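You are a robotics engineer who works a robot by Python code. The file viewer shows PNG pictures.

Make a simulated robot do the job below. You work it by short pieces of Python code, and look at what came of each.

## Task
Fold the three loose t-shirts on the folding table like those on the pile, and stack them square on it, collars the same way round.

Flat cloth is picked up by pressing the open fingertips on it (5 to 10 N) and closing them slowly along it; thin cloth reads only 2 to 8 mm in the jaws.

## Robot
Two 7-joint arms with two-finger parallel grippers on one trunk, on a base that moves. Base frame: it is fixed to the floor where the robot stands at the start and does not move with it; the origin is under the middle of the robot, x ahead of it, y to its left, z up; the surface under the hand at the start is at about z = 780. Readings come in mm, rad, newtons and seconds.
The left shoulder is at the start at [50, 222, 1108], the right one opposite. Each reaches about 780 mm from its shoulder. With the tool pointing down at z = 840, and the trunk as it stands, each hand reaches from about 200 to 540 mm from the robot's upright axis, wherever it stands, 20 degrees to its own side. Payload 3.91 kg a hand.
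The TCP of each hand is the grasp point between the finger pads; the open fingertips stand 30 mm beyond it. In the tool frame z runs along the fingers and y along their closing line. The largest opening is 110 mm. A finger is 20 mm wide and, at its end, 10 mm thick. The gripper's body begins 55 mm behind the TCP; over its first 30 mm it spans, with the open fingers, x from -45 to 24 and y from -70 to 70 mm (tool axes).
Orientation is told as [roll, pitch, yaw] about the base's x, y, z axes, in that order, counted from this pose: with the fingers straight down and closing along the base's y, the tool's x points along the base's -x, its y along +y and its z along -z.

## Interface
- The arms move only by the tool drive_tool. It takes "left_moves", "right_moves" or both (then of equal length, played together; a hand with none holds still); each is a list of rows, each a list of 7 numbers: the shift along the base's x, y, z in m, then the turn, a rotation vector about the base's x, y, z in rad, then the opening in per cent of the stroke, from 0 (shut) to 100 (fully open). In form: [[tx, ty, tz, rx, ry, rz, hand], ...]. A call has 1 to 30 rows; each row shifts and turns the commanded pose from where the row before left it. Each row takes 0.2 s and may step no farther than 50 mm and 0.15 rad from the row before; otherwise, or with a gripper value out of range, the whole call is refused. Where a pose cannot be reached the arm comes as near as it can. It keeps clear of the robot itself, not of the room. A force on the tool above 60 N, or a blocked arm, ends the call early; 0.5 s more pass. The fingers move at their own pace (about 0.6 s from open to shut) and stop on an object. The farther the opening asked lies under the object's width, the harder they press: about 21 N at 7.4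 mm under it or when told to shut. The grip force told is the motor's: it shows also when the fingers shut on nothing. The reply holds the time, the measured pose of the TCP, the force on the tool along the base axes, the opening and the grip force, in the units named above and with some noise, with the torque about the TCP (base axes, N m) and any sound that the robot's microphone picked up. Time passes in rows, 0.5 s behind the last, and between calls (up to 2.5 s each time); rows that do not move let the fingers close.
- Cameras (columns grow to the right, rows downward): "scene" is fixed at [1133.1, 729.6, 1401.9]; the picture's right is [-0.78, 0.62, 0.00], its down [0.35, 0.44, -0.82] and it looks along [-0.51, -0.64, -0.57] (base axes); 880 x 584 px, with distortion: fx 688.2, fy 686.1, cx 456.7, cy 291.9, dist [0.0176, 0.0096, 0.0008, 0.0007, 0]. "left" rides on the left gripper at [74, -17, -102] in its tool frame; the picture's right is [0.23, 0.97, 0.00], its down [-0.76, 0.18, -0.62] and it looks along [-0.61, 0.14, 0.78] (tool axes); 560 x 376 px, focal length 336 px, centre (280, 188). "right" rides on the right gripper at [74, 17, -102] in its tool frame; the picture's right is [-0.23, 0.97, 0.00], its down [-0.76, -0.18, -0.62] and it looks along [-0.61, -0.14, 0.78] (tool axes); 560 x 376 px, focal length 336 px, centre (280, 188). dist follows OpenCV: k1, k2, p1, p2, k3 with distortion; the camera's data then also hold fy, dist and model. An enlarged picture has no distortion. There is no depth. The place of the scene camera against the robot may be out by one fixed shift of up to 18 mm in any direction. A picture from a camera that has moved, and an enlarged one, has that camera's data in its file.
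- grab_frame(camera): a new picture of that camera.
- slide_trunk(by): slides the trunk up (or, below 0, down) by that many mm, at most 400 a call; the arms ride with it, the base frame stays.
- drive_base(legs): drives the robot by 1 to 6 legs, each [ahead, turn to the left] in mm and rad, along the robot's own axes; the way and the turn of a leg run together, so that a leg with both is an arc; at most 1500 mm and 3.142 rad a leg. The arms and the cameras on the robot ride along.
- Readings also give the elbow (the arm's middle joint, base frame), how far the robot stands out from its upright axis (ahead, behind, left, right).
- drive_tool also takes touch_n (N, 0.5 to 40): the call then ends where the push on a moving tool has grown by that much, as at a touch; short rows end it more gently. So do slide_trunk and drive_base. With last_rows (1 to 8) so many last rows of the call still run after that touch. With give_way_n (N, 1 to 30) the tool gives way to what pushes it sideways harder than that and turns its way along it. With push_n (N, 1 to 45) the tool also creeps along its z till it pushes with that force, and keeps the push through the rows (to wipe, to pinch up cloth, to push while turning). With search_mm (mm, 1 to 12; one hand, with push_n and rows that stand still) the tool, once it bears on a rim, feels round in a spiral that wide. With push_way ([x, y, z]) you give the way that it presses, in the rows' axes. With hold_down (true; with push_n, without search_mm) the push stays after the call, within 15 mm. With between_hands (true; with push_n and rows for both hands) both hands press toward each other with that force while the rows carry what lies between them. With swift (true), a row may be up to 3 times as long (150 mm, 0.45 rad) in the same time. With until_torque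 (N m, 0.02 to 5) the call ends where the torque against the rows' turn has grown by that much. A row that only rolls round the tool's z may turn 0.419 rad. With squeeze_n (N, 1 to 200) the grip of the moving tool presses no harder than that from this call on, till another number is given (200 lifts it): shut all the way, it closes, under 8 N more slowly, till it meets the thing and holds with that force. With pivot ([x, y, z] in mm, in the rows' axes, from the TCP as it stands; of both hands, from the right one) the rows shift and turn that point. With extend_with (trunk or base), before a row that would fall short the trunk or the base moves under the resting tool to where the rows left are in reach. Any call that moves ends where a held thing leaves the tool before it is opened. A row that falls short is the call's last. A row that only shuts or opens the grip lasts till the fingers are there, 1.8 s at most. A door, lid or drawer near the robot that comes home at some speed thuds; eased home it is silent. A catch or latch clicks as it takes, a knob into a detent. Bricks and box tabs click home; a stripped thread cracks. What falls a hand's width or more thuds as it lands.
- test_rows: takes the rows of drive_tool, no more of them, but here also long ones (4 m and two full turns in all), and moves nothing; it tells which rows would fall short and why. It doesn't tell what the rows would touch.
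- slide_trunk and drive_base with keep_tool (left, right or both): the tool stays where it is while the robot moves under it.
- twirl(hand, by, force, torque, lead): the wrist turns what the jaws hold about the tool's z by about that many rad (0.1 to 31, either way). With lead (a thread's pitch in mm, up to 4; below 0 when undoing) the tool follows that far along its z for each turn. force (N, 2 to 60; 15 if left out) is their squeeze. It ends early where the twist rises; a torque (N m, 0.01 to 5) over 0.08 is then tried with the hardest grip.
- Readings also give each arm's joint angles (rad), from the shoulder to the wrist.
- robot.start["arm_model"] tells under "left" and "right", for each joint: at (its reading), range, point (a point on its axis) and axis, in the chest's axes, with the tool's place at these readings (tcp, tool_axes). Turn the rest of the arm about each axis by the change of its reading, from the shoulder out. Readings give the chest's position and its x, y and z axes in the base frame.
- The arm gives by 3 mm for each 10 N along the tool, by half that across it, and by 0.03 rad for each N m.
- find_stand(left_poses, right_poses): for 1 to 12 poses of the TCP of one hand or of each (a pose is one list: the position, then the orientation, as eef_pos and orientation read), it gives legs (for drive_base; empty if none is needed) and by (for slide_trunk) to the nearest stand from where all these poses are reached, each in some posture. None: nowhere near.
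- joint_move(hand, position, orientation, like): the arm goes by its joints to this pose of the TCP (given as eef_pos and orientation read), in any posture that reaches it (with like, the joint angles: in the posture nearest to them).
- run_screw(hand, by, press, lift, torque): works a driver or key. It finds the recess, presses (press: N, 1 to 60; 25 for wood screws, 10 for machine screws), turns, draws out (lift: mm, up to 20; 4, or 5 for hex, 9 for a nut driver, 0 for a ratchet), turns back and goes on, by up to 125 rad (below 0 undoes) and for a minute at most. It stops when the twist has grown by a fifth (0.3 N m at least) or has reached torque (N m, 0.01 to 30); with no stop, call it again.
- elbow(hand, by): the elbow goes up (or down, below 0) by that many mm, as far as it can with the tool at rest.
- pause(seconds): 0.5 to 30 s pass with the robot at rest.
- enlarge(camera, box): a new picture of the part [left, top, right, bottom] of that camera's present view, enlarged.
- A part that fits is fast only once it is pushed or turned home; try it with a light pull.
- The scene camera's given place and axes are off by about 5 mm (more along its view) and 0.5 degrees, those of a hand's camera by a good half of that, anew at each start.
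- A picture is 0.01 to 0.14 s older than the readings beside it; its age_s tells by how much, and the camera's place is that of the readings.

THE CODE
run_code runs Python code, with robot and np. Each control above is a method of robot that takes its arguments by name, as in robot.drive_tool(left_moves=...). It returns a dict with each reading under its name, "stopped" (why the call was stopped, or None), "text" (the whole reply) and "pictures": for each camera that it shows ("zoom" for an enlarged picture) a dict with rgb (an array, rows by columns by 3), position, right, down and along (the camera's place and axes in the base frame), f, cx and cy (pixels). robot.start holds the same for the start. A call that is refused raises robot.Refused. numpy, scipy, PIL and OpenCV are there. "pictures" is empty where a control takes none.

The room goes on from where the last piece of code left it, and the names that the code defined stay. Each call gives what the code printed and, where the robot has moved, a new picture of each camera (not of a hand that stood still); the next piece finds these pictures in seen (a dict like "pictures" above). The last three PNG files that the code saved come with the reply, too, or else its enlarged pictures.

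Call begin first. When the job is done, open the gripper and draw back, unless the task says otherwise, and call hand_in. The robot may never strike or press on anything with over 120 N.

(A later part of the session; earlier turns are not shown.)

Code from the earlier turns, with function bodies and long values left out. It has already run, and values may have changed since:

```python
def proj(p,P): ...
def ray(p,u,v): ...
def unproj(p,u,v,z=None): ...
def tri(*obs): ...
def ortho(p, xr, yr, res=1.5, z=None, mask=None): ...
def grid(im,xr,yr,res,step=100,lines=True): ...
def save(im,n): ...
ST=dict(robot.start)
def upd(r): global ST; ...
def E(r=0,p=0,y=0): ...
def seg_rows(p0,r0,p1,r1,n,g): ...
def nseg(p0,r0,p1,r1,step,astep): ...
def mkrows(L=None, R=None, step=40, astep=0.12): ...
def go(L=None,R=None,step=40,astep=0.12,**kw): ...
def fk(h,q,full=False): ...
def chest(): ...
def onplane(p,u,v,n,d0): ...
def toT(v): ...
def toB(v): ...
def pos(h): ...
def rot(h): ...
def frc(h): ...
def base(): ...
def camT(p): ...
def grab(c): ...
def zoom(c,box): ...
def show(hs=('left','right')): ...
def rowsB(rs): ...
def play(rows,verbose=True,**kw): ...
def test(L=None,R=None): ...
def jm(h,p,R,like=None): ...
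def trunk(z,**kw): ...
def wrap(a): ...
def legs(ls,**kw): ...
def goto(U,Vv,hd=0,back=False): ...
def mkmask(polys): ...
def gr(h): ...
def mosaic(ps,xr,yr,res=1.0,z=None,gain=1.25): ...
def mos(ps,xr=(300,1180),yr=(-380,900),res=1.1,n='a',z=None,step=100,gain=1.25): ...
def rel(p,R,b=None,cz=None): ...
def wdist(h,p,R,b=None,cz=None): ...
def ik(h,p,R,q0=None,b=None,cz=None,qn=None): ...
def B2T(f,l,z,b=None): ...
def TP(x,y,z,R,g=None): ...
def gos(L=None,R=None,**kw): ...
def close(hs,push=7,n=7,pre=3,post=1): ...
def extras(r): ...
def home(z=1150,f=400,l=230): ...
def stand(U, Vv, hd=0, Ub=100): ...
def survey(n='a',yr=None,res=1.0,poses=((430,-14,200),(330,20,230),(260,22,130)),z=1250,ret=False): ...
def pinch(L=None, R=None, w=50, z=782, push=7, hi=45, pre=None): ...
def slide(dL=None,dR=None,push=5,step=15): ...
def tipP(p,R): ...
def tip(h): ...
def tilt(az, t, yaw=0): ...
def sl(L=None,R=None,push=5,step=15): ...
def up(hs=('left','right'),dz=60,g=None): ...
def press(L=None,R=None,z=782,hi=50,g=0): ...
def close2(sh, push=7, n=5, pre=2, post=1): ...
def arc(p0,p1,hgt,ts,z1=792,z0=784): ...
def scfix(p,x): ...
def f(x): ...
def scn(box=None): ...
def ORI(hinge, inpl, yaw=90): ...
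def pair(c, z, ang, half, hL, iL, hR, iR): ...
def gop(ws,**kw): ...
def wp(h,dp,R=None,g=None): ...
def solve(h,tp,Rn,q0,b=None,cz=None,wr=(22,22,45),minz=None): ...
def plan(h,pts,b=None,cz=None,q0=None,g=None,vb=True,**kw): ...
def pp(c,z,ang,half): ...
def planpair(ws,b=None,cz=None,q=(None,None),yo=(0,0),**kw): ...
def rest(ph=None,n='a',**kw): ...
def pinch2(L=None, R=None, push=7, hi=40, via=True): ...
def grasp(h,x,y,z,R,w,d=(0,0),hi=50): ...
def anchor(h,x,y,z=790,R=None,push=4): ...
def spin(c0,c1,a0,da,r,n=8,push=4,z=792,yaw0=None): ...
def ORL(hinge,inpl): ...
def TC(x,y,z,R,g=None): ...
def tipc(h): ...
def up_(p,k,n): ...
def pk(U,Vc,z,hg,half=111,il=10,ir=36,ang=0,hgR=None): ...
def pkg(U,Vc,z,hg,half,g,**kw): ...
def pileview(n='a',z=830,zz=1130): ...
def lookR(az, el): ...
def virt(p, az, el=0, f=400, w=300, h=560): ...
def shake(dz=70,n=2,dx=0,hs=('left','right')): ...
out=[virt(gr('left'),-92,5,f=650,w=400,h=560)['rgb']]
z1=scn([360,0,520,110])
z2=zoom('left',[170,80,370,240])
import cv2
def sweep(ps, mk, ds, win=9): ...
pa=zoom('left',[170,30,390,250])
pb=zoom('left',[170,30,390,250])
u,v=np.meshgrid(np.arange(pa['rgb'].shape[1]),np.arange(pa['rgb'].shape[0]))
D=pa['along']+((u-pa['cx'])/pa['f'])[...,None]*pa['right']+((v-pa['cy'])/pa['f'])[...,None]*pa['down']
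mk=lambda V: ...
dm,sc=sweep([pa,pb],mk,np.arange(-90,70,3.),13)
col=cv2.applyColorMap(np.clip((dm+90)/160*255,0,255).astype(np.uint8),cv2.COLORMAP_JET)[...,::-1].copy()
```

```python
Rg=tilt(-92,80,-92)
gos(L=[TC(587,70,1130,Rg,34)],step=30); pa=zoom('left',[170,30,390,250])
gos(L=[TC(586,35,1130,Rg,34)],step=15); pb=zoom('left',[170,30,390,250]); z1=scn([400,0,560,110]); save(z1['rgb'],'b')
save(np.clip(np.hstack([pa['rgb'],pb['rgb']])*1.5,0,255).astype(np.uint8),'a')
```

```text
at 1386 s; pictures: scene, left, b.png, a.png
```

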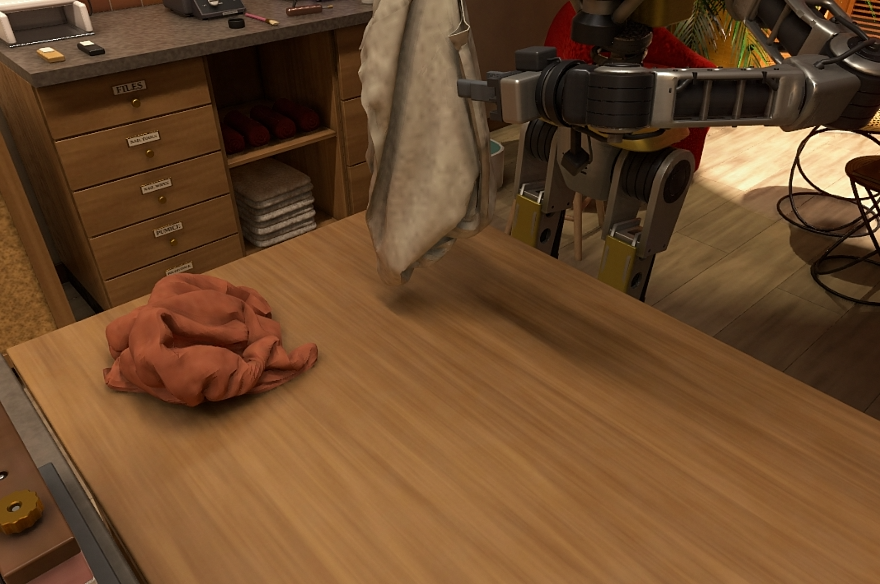

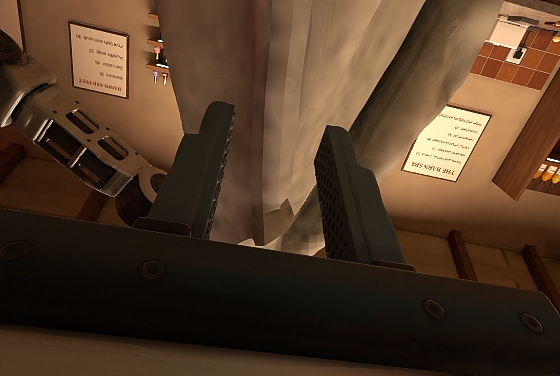

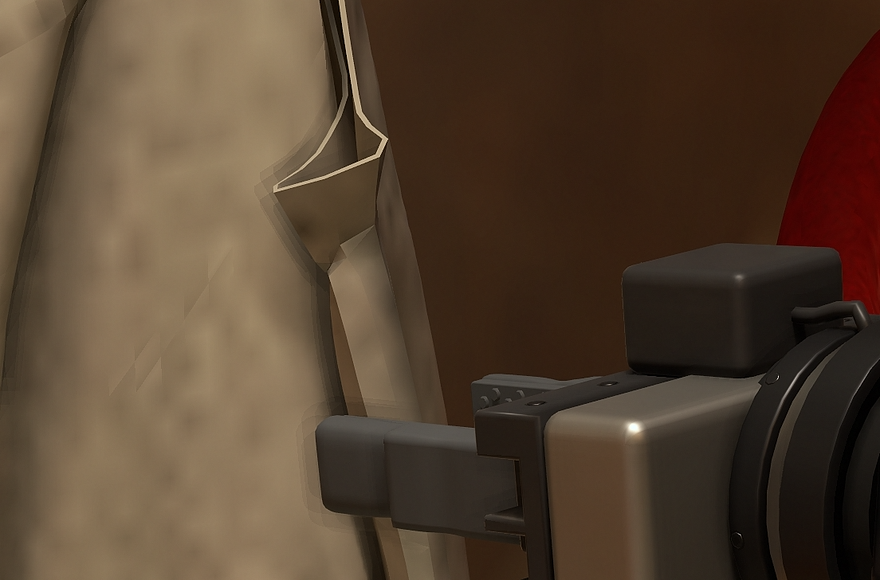

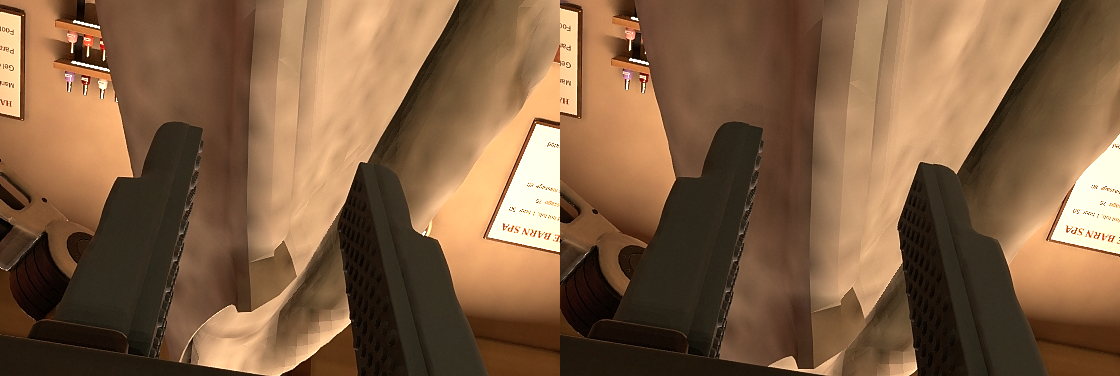

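```python
gos(L=[TC(585,2,1130,Rg,30)],step=12); z1=scn([400,0,560,110]); save(z1['rgb'],'b')
go(L=[TC(584,2,1130,Rg,0)]); play({'left':[[0,0,0,0,0,0,0]]*2}); print(ST['left_gripper_width'])
gos(L=[TC(584,100,1190,Rg,0)],step=18); show()
z1=scn([340,0,620,190]); save(z1['rgb'],'a')
```

```text
5.7
left pos [ 585.1  129.4 1194.9] ori [  1.5 -79.9 -93.5] F [-0.  -1.4  0.7] w 5.7 gf 21.4 elb [ 314.  386. 1170.] q [ 0.99  1.1  -0.8   1.54  2.64 -1.34 -1.3 ]
right pos [ 582.7  -41.9 1327.7] ori [ -8.5  12.1 163.9] F [ 0.3  1.2 -0.8] w 4.0 gf 6.1 elb [ 429. -303. 1404.] q [ 2.15  0.02 -1.45  1.12  1.86 -1.75 -1.71]
t 1390.5 base [ 132.3 -100.6   -0.5] chestz 1241.6 stopped None 04:37
at 1391 s; pictures: scene, left, b.png, a.png
```

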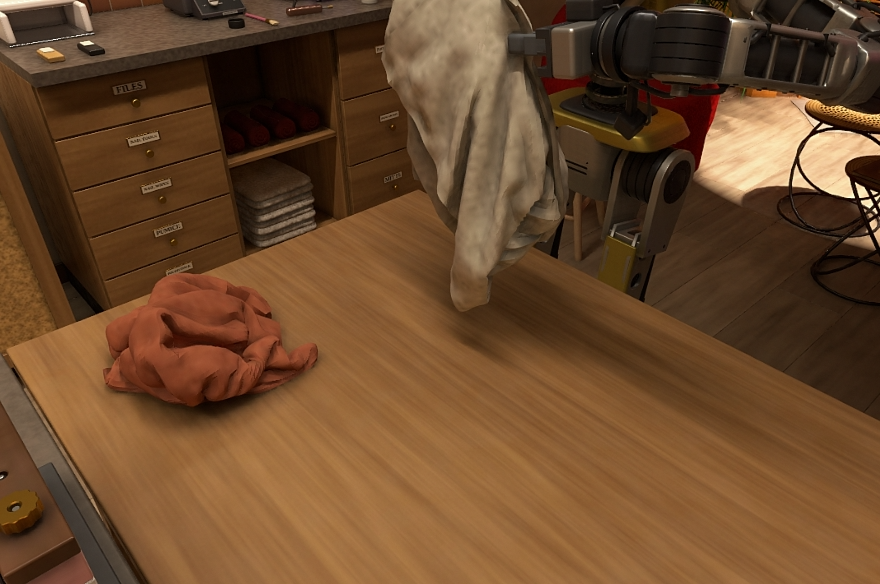

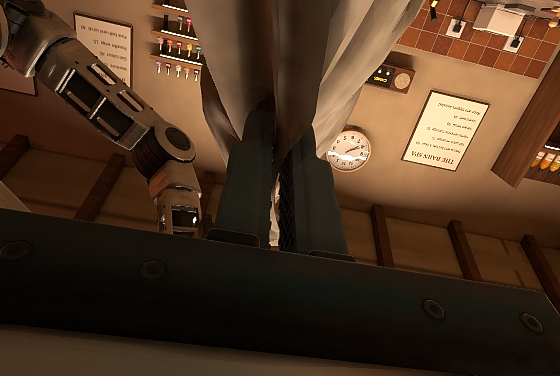

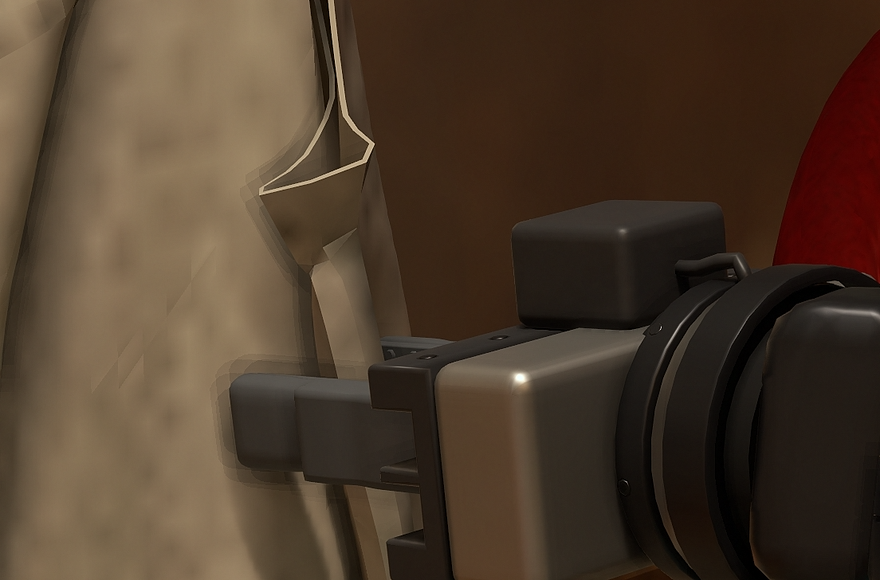

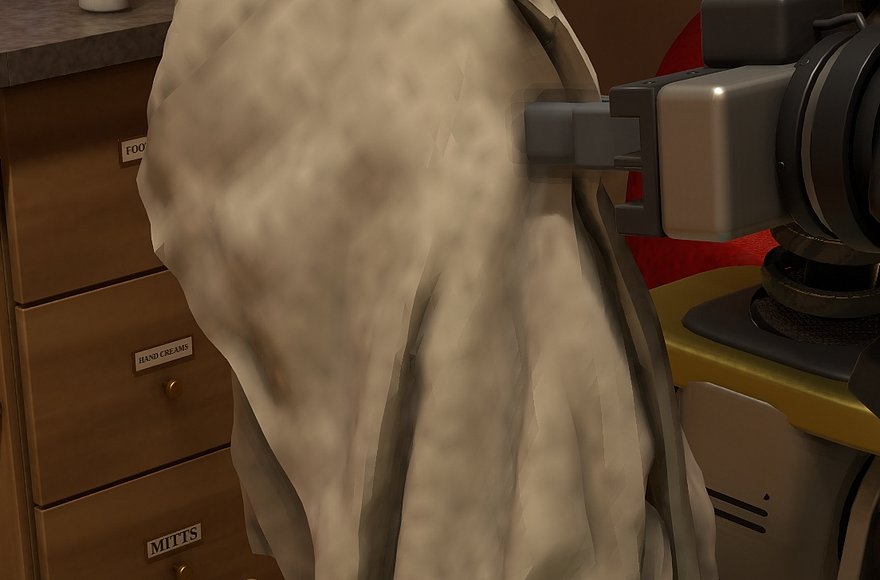

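```python
gos(L=[TC(584,40,1150,Rg,0)],step=25); go(L=[(pos('left'),None,40)]); gos(L=[TC(590,190,1080,tilt(-92,70,-92),60)],step=25)
gos(R=[TC(590,-40,1300,tilt(20,15,y),0) for y in (80,0,-80)],step=45,astep=0.15); robot.pause(seconds=2)
z1=scn([320,0,620,300]); save(z1['rgb'],'a'); z2=zoom('left',[130,0,430,240]); save(z2['rgb'],'b')
```

```text
at 1405 s; pictures: scene, right, left, a.png, b.png
```

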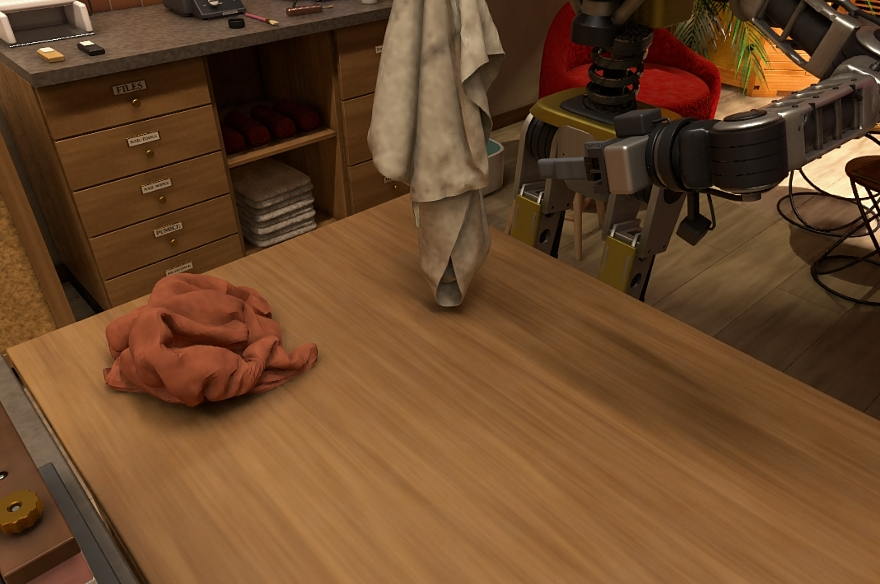

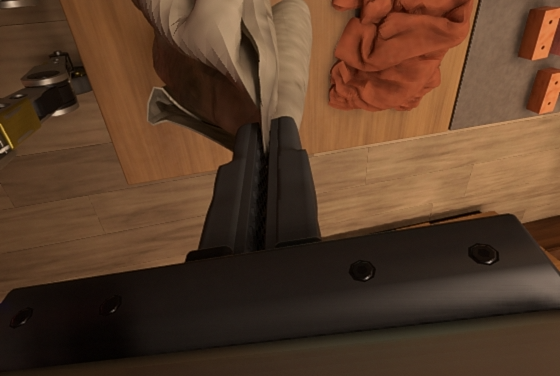

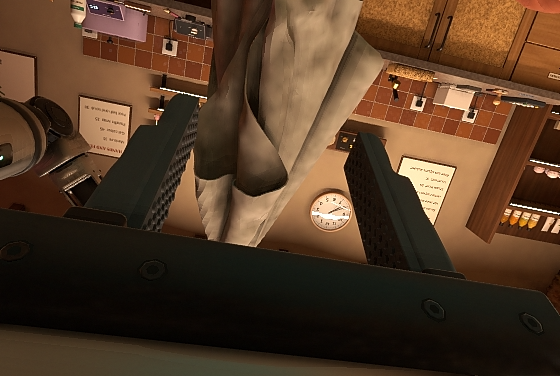

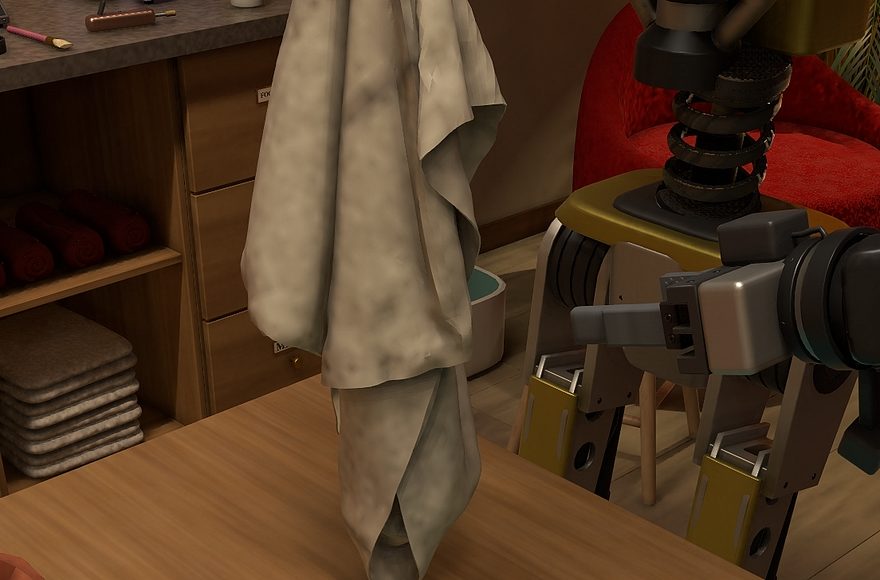

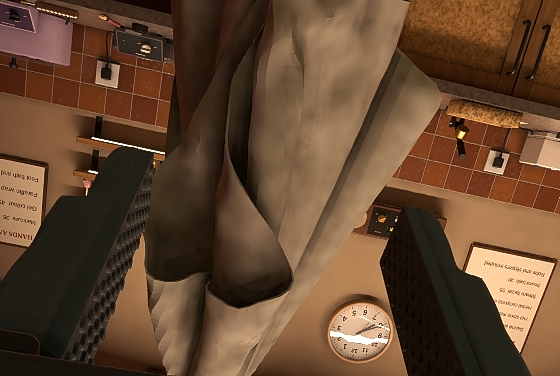

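```python
gos(R=[TC(590,-40,1470,tilt(20,25,-80),0)],step=35); gos(L=[TC(590,170,1000,tilt(-92,70,-92),60)],step=35); robot.pause(seconds=1.5)
z1=scn([390,130,520,230]); save(z1['rgb'],'a'); z2=zoom('left',[150,0,410,240]); save(z2['rgb'],'b'); show()
```

```text
NOT MOVED right hand would fall short: row 1 (row 1: the arm is stretched; short by 5.0 mm and 0.0 rad; no clear posture reaches the last pose from here; it does with the base 100.0 mm ahead and 0.0 to the left; it does with the tool turned by [0.209, -0.14, 0.07] rad about the base axes; with extend_with the robot looks for a place from which the rows are in reach)
Traceback (most recent call last):
  File "code148", line 1, in <module>
    gos(R=[TC(590,-40,1470,tilt(20,25,-80),0)],step=35); gos(L=[TC(590,170,1000,tilt(-92,70,-92),60)],step=35); robot.pause(seconds=1.5)
    ~~~^^^^^^^^^^^^^^^^^^^^^^^^^^^^^^^^^^^^^^^^^^^^^^^^
  File "code26", line 8, in gos
    print('NOT MOVED',r['text']); raise RuntimeError('reach')
                                  ^^^^^^^^^^^^^^^^^^^^^^^^^^^
RuntimeError: reach
at 1405 s; pictures: scene
```

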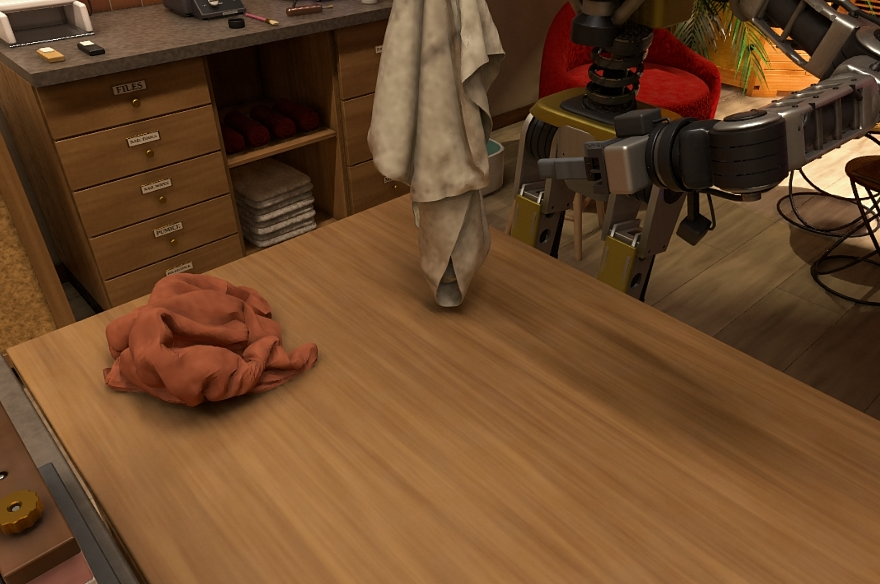

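```python
gos(R=[TC(570,-50,1460,tilt(25,30,-75),0)],step=35); gos(L=[TC(580,170,1000,tilt(-92,70,-92),60)],step=35); robot.pause(seconds=1.5)
z1=scn([390,130,520,230]); save(z1['rgb'],'a'); z2=zoom('left',[150,0,410,240]); save(z2['rgb'],'b'); show()
```

```text
left pos [ 582.   197.7 1008.9] ori [ -0.5 -70.  -91.4] F [-0.6 -0.1  0.4] w 66.6 gf 0.2 elb [ 307.  380. 1134.] q [ 0.77  1.06 -0.91  1.23  2.49 -1.47 -1.73]
right pos [ 554.5  -58.  1486. ] ori [ 29.6   5.4 -73.9] F [-1.   0.5 -1. ] w 3.9 gf 4.9 elb [ 332. -301. 1495.] q [ 2.62  0.01 -1.78  0.87  2.28 -1.62  2.25]
t 1408.0 base [ 132.3 -100.6   -0.5] chestz 1238.4 stopped None 04:41
at 1410 s; pictures: scene, right, left, a.png, b.png
```

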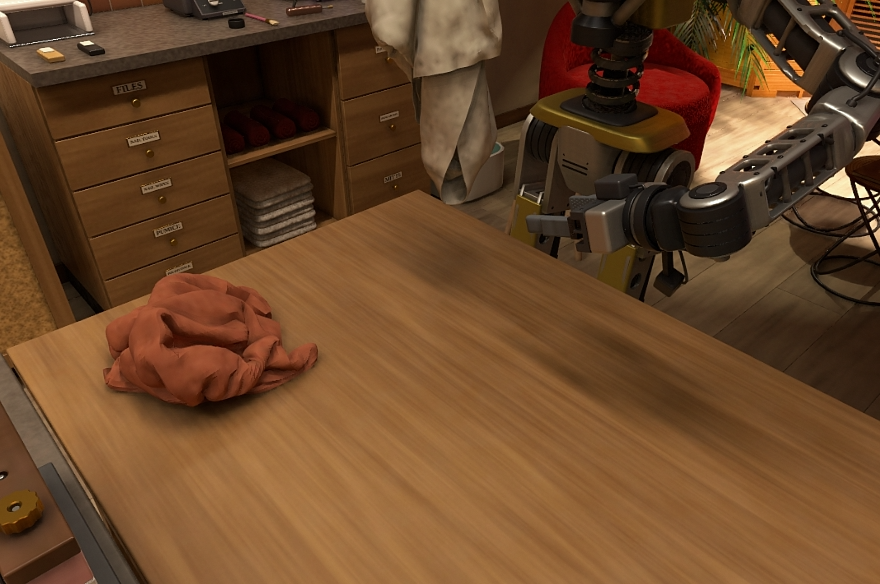

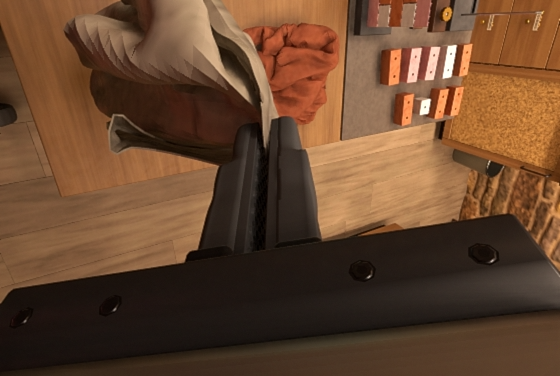

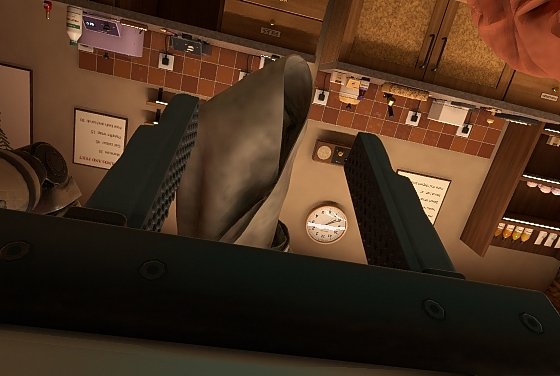

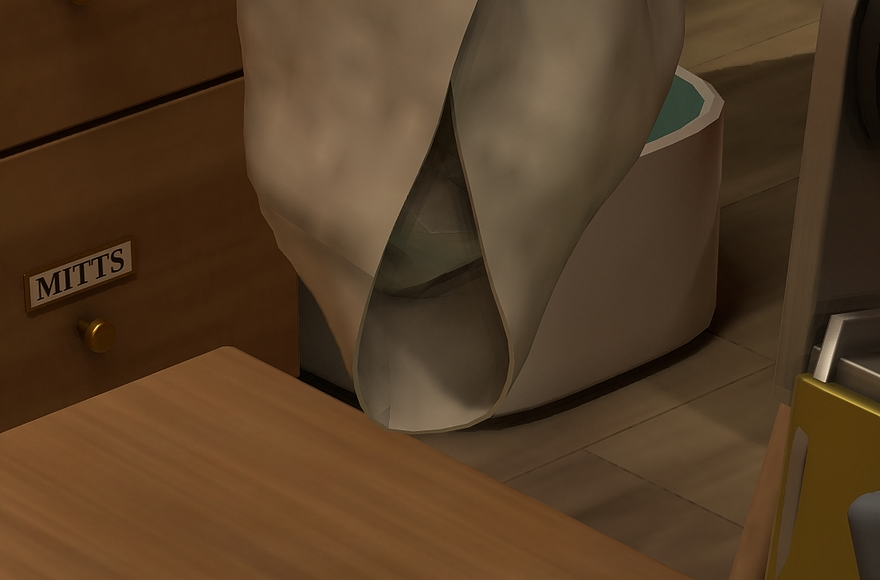

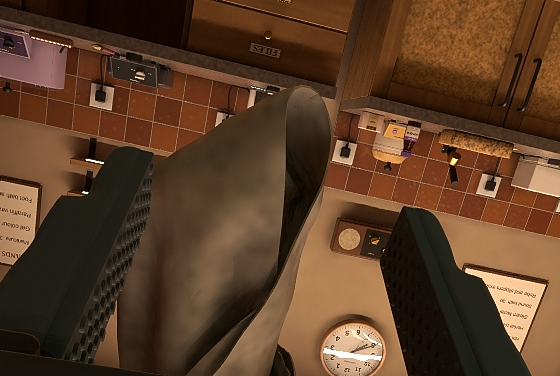

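```python
X,e=tri((z1,435,432),(z2,303,85)); print(X,e, tri((z1,510,365),(z2,286,140)), tri((z1,357,375),(z2,331,130)))
az=-112; Rg=tilt(az,72,az); a=np.array([np.cos(np.radians(az)),np.sin(np.radians(az))]); c=X[:2]+26*a; zz=X[2]+13
gos(L=[TC(*(c-70*a),zz+15,Rg,55)],step=35); gos(L=[TC(*c,zz,Rg,55)],step=18)
z1=scn([390,130,520,230]); save(z1['rgb'],'a')
go(L=[TC(*c,zz,Rg,0)]); play({'left':[[0,0,0,0,0,0,0]]*2}); print(ST['left_gripper_width'])
gos(L=[TC(*(c-120*a),zz+100,Rg,0)],step=25); show()
```

```text
[592.6   1.4 954.5] [1.7, 1.7] (array([589.6,  25.5, 982.9]), [0.9, 0.9]) (array([614.3,  -2.6, 975. ]), [2.3, 2.3])
3.1
left pos [ 639.   112.5 1075.2] ori [   0.2  -72.2 -112.2] F [-0.3  0.4 -0.5] w 3.1 gf 20.7 elb [ 419.  287. 1147.] q [ 1.15  0.63 -1.    0.8   2.36 -1.85 -1.68]
right pos [ 554.5  -58.1 1486. ] ori [ 29.6   5.4 -74. ] F [-0.7  0.6 -1.7] w 3.9 gf 5.2 elb [ 330. -302. 1493.] q [ 2.62  0.01 -1.78  0.88  2.28 -1.62  2.25]
t 1416.3 base [ 132.3 -100.6   -0.5] chestz 1239.3 stopped None 04:42
at 1416 s; pictures: scene, left, a.png
```

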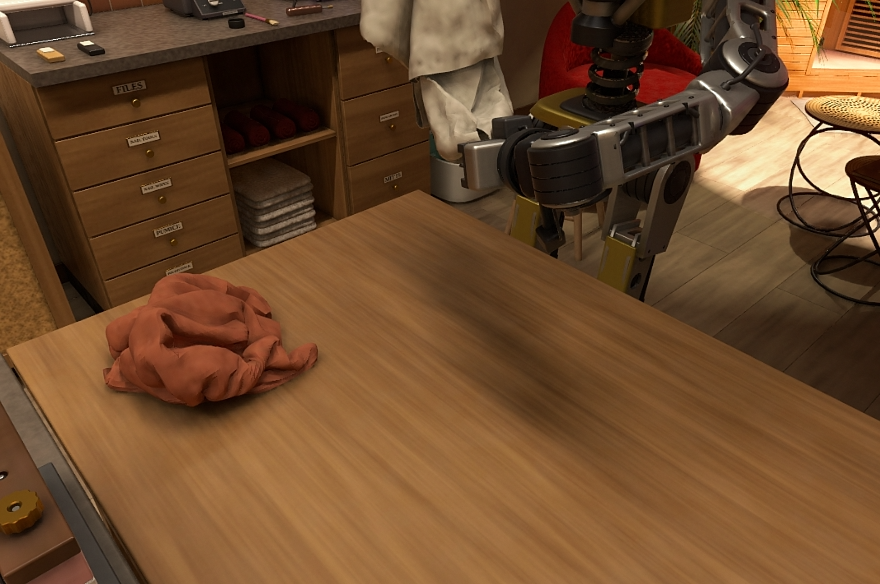

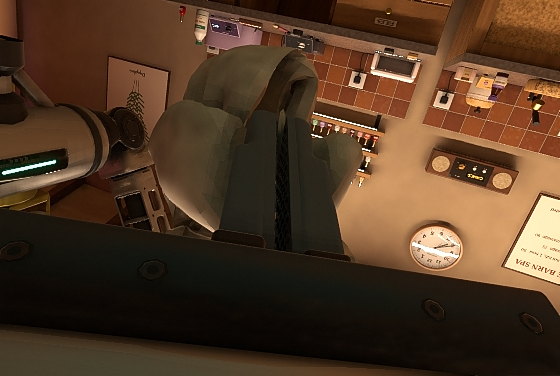

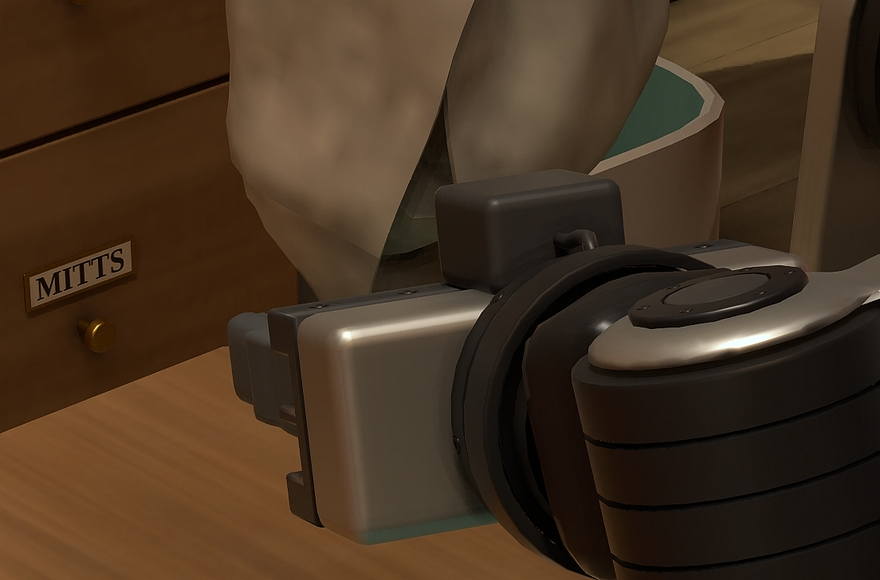

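```python
gos(L=[TC(610,230,1250,tilt(-85,55,-85),0),TC(600,200,1400,tilt(-50,45,-50),0)],R=[TC(570,-110,1300,tilt(25,25,-40),0),TC(570,-90,1150,tilt(25,20,0),0)],step=35)
z1=scn([320,0,700,330]); save(z1['rgb'],'a')
go(R=[(pos('right'),None,70)]); gos(R=[(pos('right')+[-30,-150,60],None,100)],L=[TC(590,170,1530,tilt(-30,50,-30),0)],step=35)
shake(60,2,hs=('left',)); robot.pause(seconds=1.5); show()
z1=scn([380,0,760,400]); save(z1['rgb'],'b')
```

```text
left pos [ 568.2  181.2 1549.8] ori [  0.2 -50.1 -30.3] F [-0.4 -0.4 -0.8] w 2.8 gf 20.8 elb [ 347.  313. 1400.] q [ 2.31  0.74 -1.01  1.12  1.67 -1.86  0.09]
right pos [ 532.5 -244.7 1237.1] ori [  8.3 -18.1  -1. ] F [-0.2 -0.1 -0.1] w 109.7 gf 0.1 elb [ 331. -524. 1392.] q [ 2.39  0.82 -1.9   2.02  1.96 -1.34  1.13]
t 1427.4 base [ 132.3 -100.6   -0.5] chestz 1240.5 stopped None 04:43
at 1429 s; pictures: scene, right, left, a.png, b.png
```

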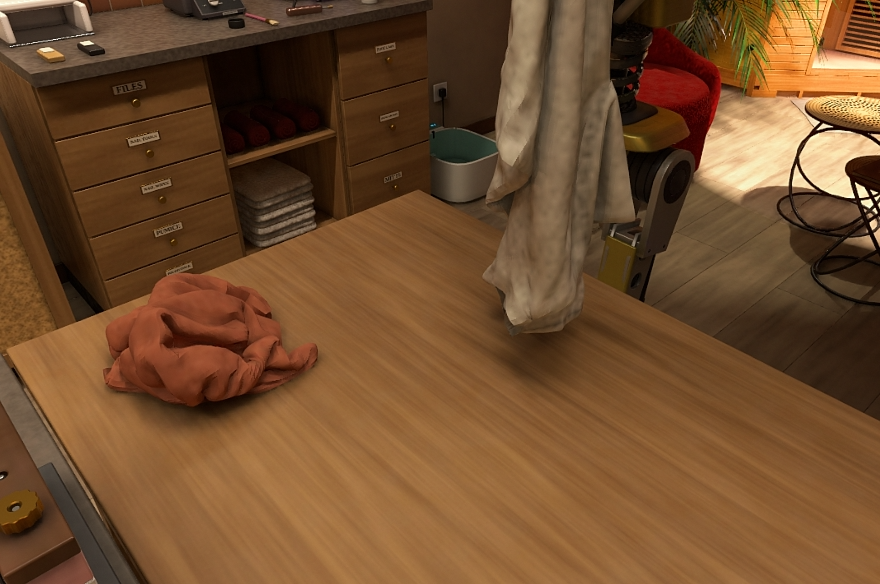

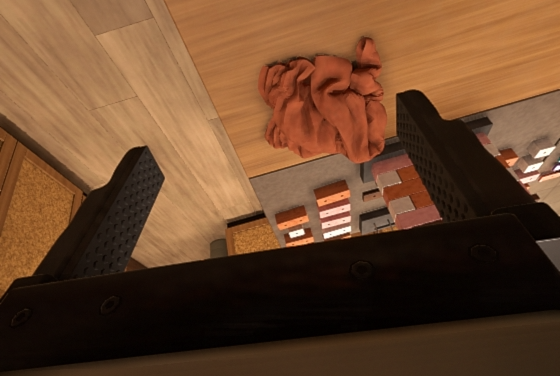

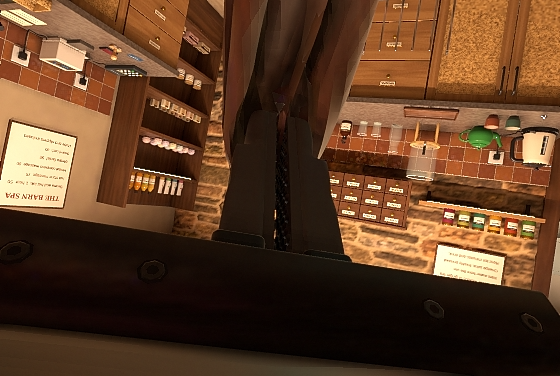

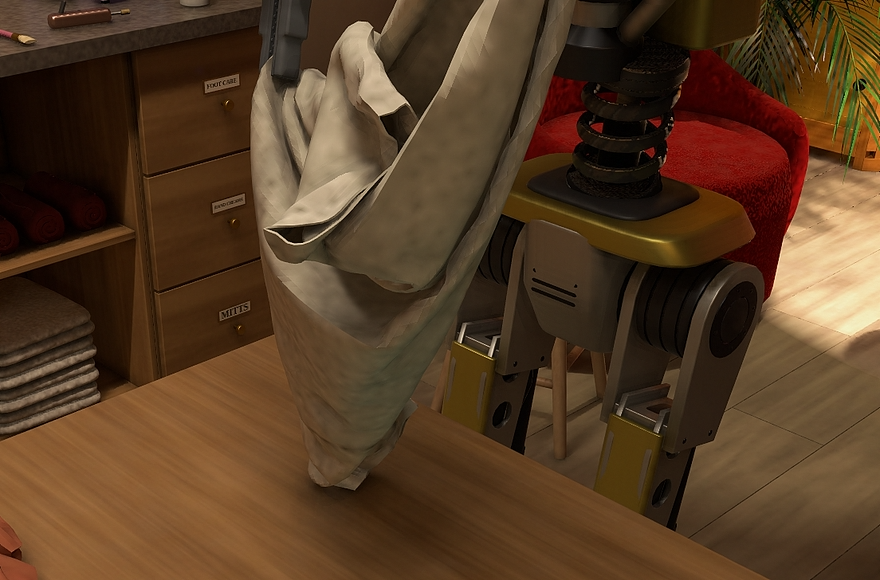

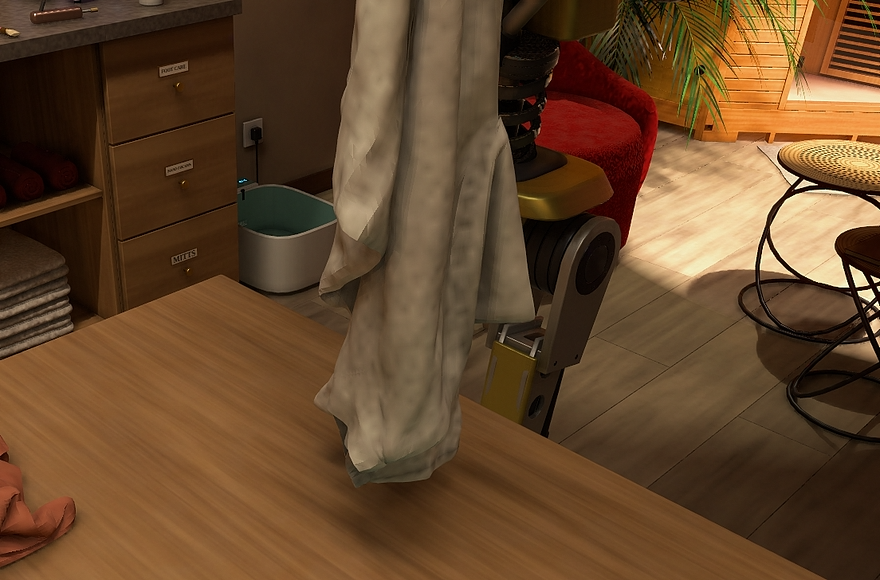

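```python
gos(R=[TC(560,-200,1080,tilt(60,45,60),60),TC(610,-70,1010,tilt(95,68,95),60)],step=45,astep=0.15); robot.pause(seconds=1)
z1=scn([440,120,580,240]); save(z1['rgb'],'a'); z2=zoom('right',[150,0,410,240]); save(z2['rgb'],'b'); show()
```

```text
left pos [ 566.3  183.1 1549. ] ori [  0.2 -50.1 -30.2] F [ 0.6  0.1 -1.5] w 2.8 gf 21.4 elb [ 346.  315. 1405.] q [ 2.33  0.74 -1.04  1.12  1.69 -1.86  0.09]
right pos [ 612.3  -98.3 1021.2] ori [  0.1 -68.2  95.5] F [0.1 0.4 0.2] w 66.3 gf 0.0 elb [ 420. -466. 1143.] q [ 1.17  0.58 -1.44  1.4   2.45 -0.86 -1.44]
t 1432.0 base [ 132.3 -100.6   -0.5] chestz 1240.1 stopped None 04:44
at 1433 s; pictures: scene, right, a.png, b.png
```

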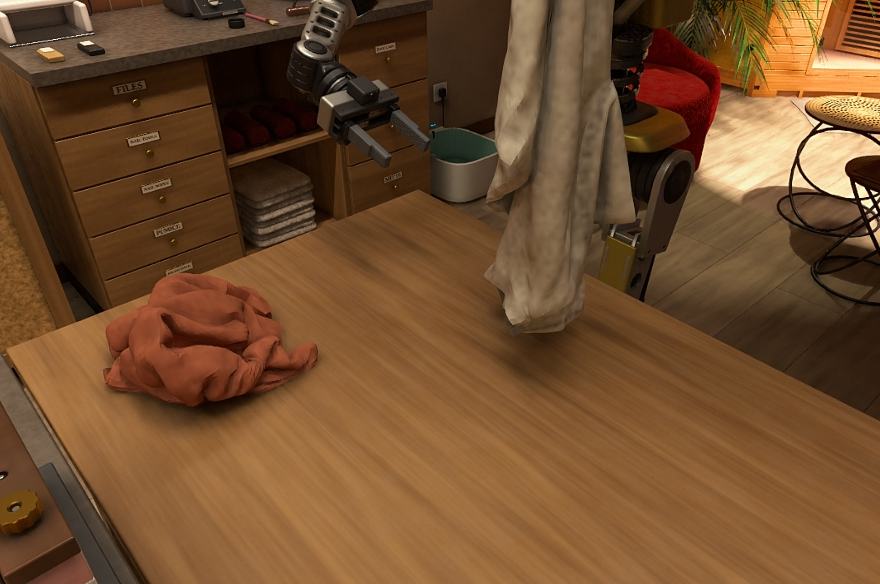

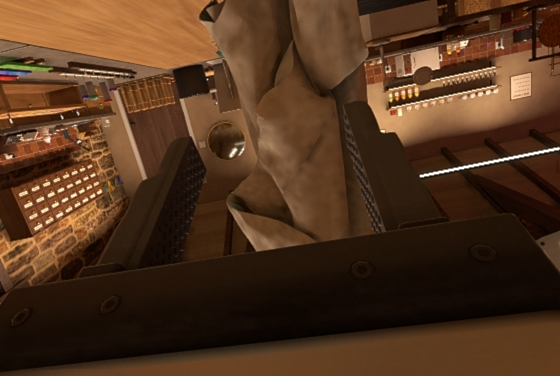

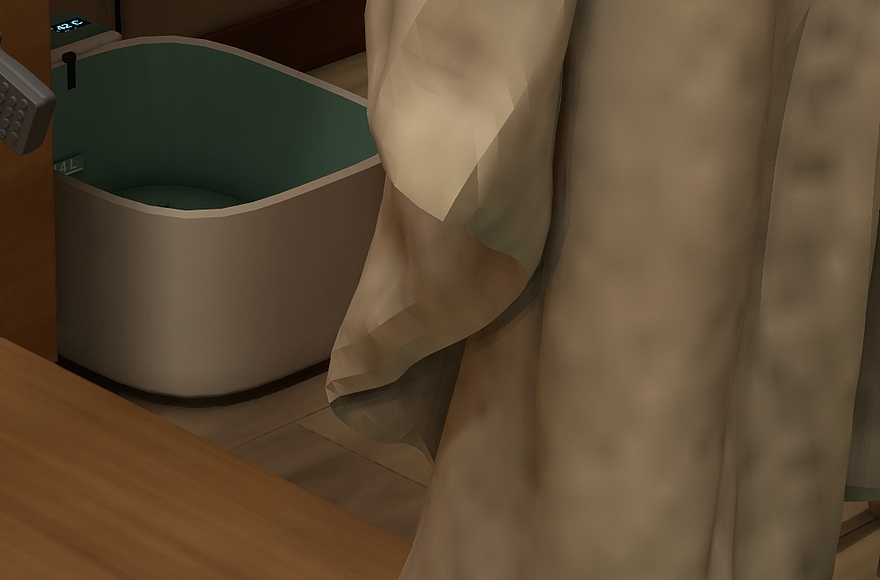

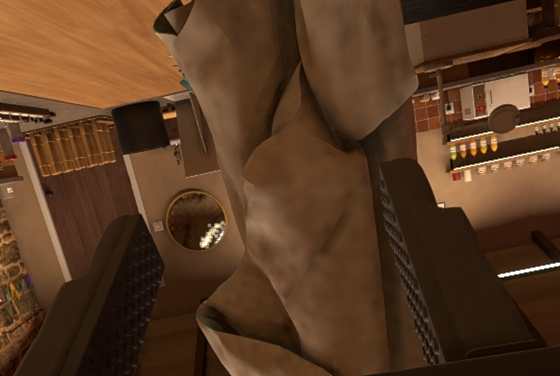

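```python
print(tri((z1,445,222),(z2,197,315)),tri((z1,328,398),(z2,243,182)))
gos(L=[TC(580,165,1510,tilt(-25,38,-80),0),TC(580,165,1500,tilt(-15,32,-130),0)],step=45,astep=0.1); robot.pause(seconds=2.5)
z1=scn([440,120,580,240]); save(z1['rgb'],'a'); z2=zoom('right',[150,0,410,240]); save(z2['rgb'],'b'); show()
```

```text
(array([ 702.1,  205.3, 1115.8]), [0.0, 0.0]) (array([ 630.3,  102.4, 1010.4]), [0.6, 0.6])
left pos [ 568.   167.3 1526.4] ori [  29.5   13.1 -126.5] F [-1.3  0.5 -2. ] w 3.0 gf 21.0 elb [ 327.  279. 1452.] q [ 2.54  0.61 -1.52  0.99  1.84 -1.96 -1.75]
right pos [ 612.5  -98.8 1021. ] ori [ -0.2 -68.1  95.5] F [ 0.  -0.7 -0.6] w 66.3 gf 0.1 elb [ 418. -463. 1142.] q [ 1.17  0.58 -1.44  1.4   2.45 -0.85 -1.44]
t 1437.6 base [ 132.3 -100.6   -0.5] chestz 1241.6 stopped None 04:45
at 1441 s; pictures: scene, left, a.png, b.png
```

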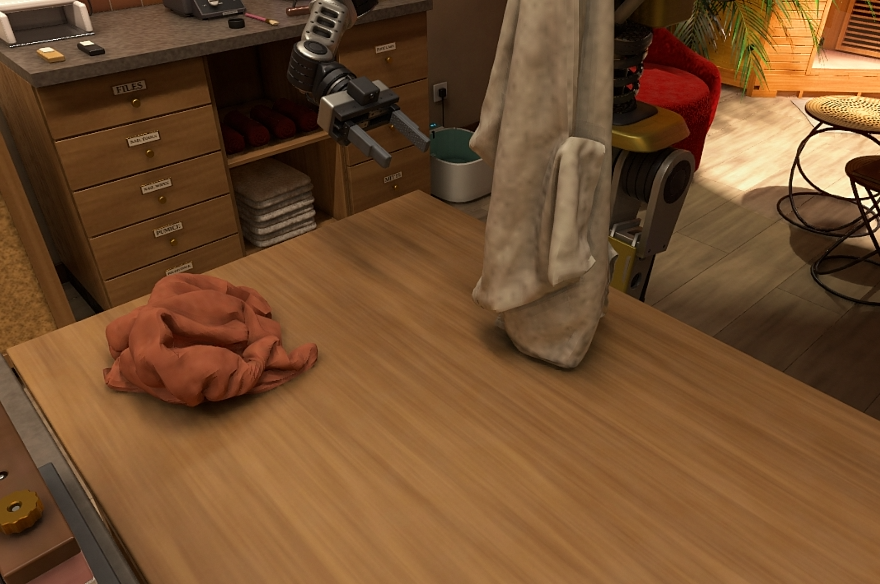

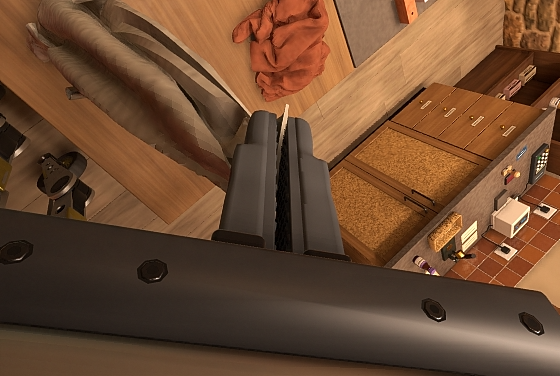

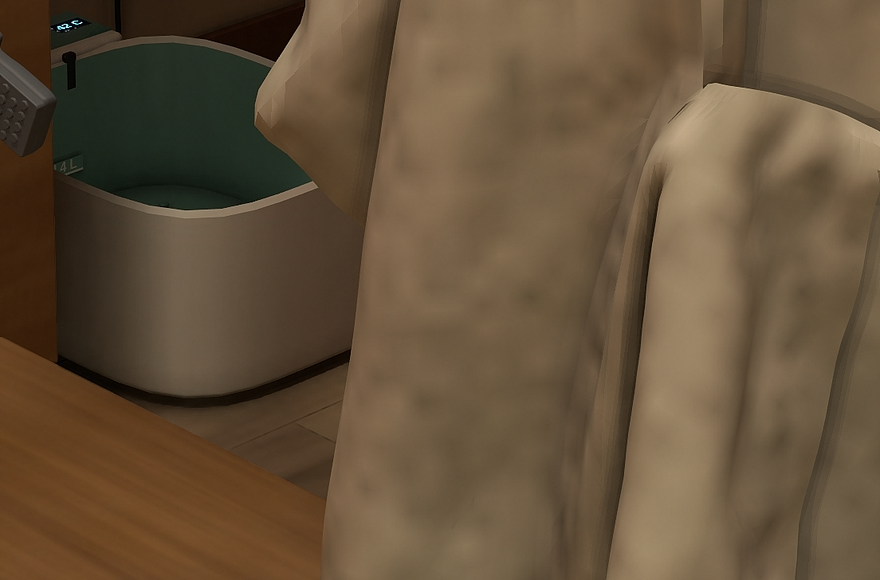

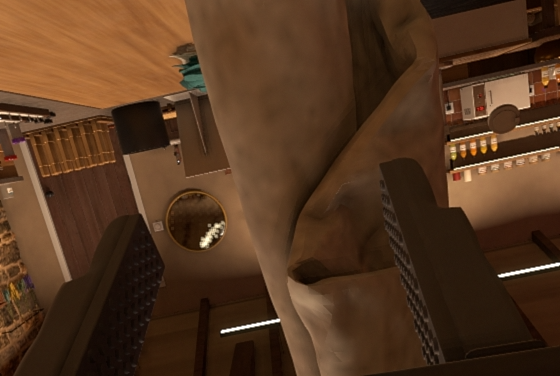

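```python
X,e=tri((z1,255,123),(z2,290,280)); print(X,e)
az=100; Rg=tilt(az,76,az); a=np.array([np.cos(np.radians(az)),np.sin(np.radians(az))])
gos(R=[TC(*(X[:2]-45*a),X[2],Rg,45)],step=35); robot.pause(seconds=0.5)
z1=scn([420,100,540,200]); save(z1['rgb'],'a'); z2=zoom('right',[150,40,410,260]); save(z2['rgb'],'b')
```

```text
[ 613.4   57.  1065.2] [1.5, 1.5]
at 1445 s; pictures: scene, right, a.png, b.png
```

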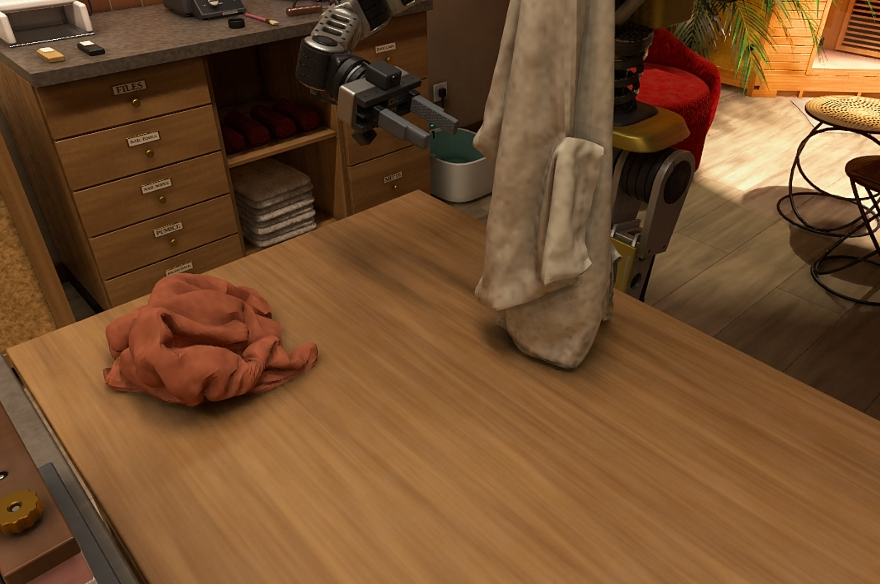

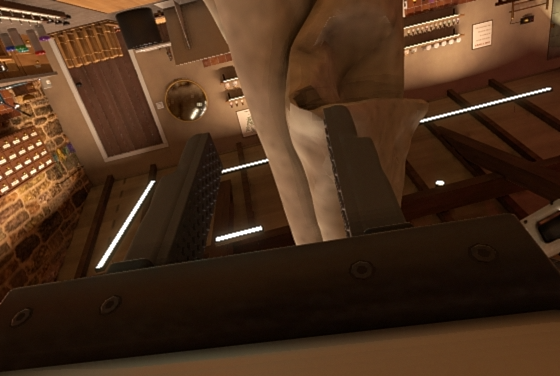

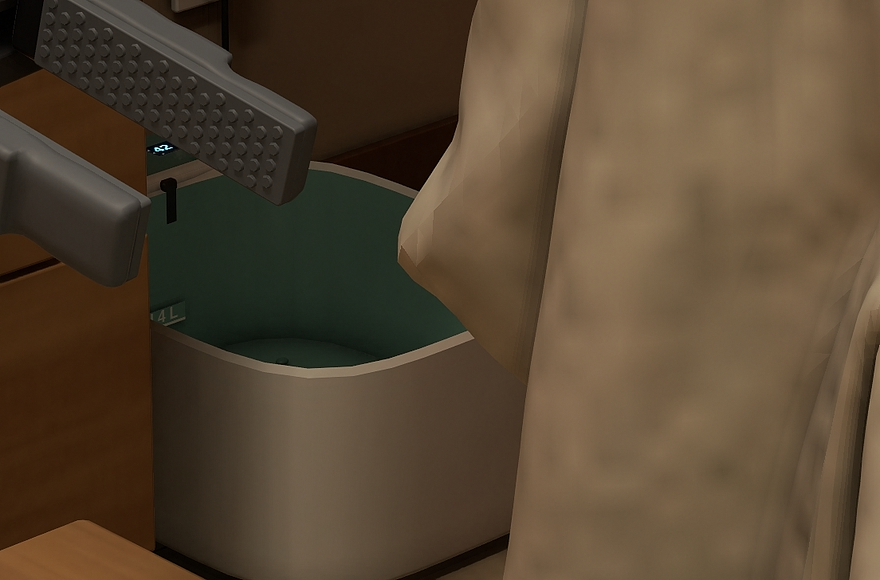

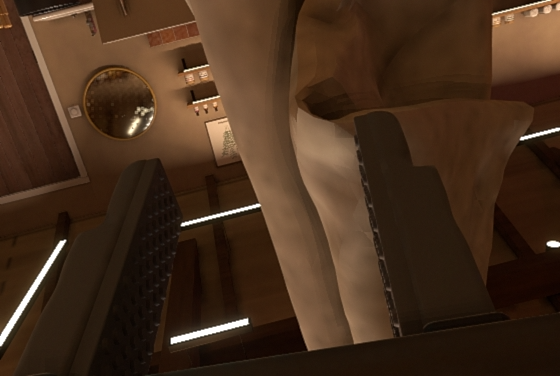

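```python
gos(R=[TC(600,-120,1100,tilt(90,60,90),100),(np.array([470,-420,1200]),E(0,0,0),100)],step=50,astep=0.15)
gos(L=[TC(580,-20,1510,tilt(-15,32,-130),0)],step=30); robot.pause(seconds=1)
gos(L=[TC(585,0,1440,tilt(-15,28,-130),0),TC(590,250,1150,tilt(0,10,-130),0),TC(590,480,900,tilt(60,15,-110),0),TC(590,560,830,tilt(80,25,-90),0)],step=35); show()
gos(R=[(np.array([470,-50,1180]),E(0,12,20),100)],step=50); pr=gr('right')
z1=scn([380,200,880,560]); save(z1['rgb'],'a')
```

```text
left pos [588.3 547.6 857.3] ori [  4.4  24.3 -88.9] F [ 0.5 -0.2  0. ] w 3.0 gf 21.0 elb [ 352.  370. 1180.] q [ 1.25  1.   -1.99  0.72  1.5  -0.84 -1.61]
right pos [ 470.6 -417.8 1200.3] ori [-0.6 -0.2  0.1] F [-0.4  1.5  0.8] w 109.5 gf 0.1 elb [ 266. -596. 1293.] q [ 2.12  1.29 -1.66  2.05  1.91 -1.9   0.8 ]
t 1458.7 base [ 132.3 -100.6   -0.5] chestz 1242.2 stopped None 04:48
at 1461 s; pictures: scene, right, left, a.png
```

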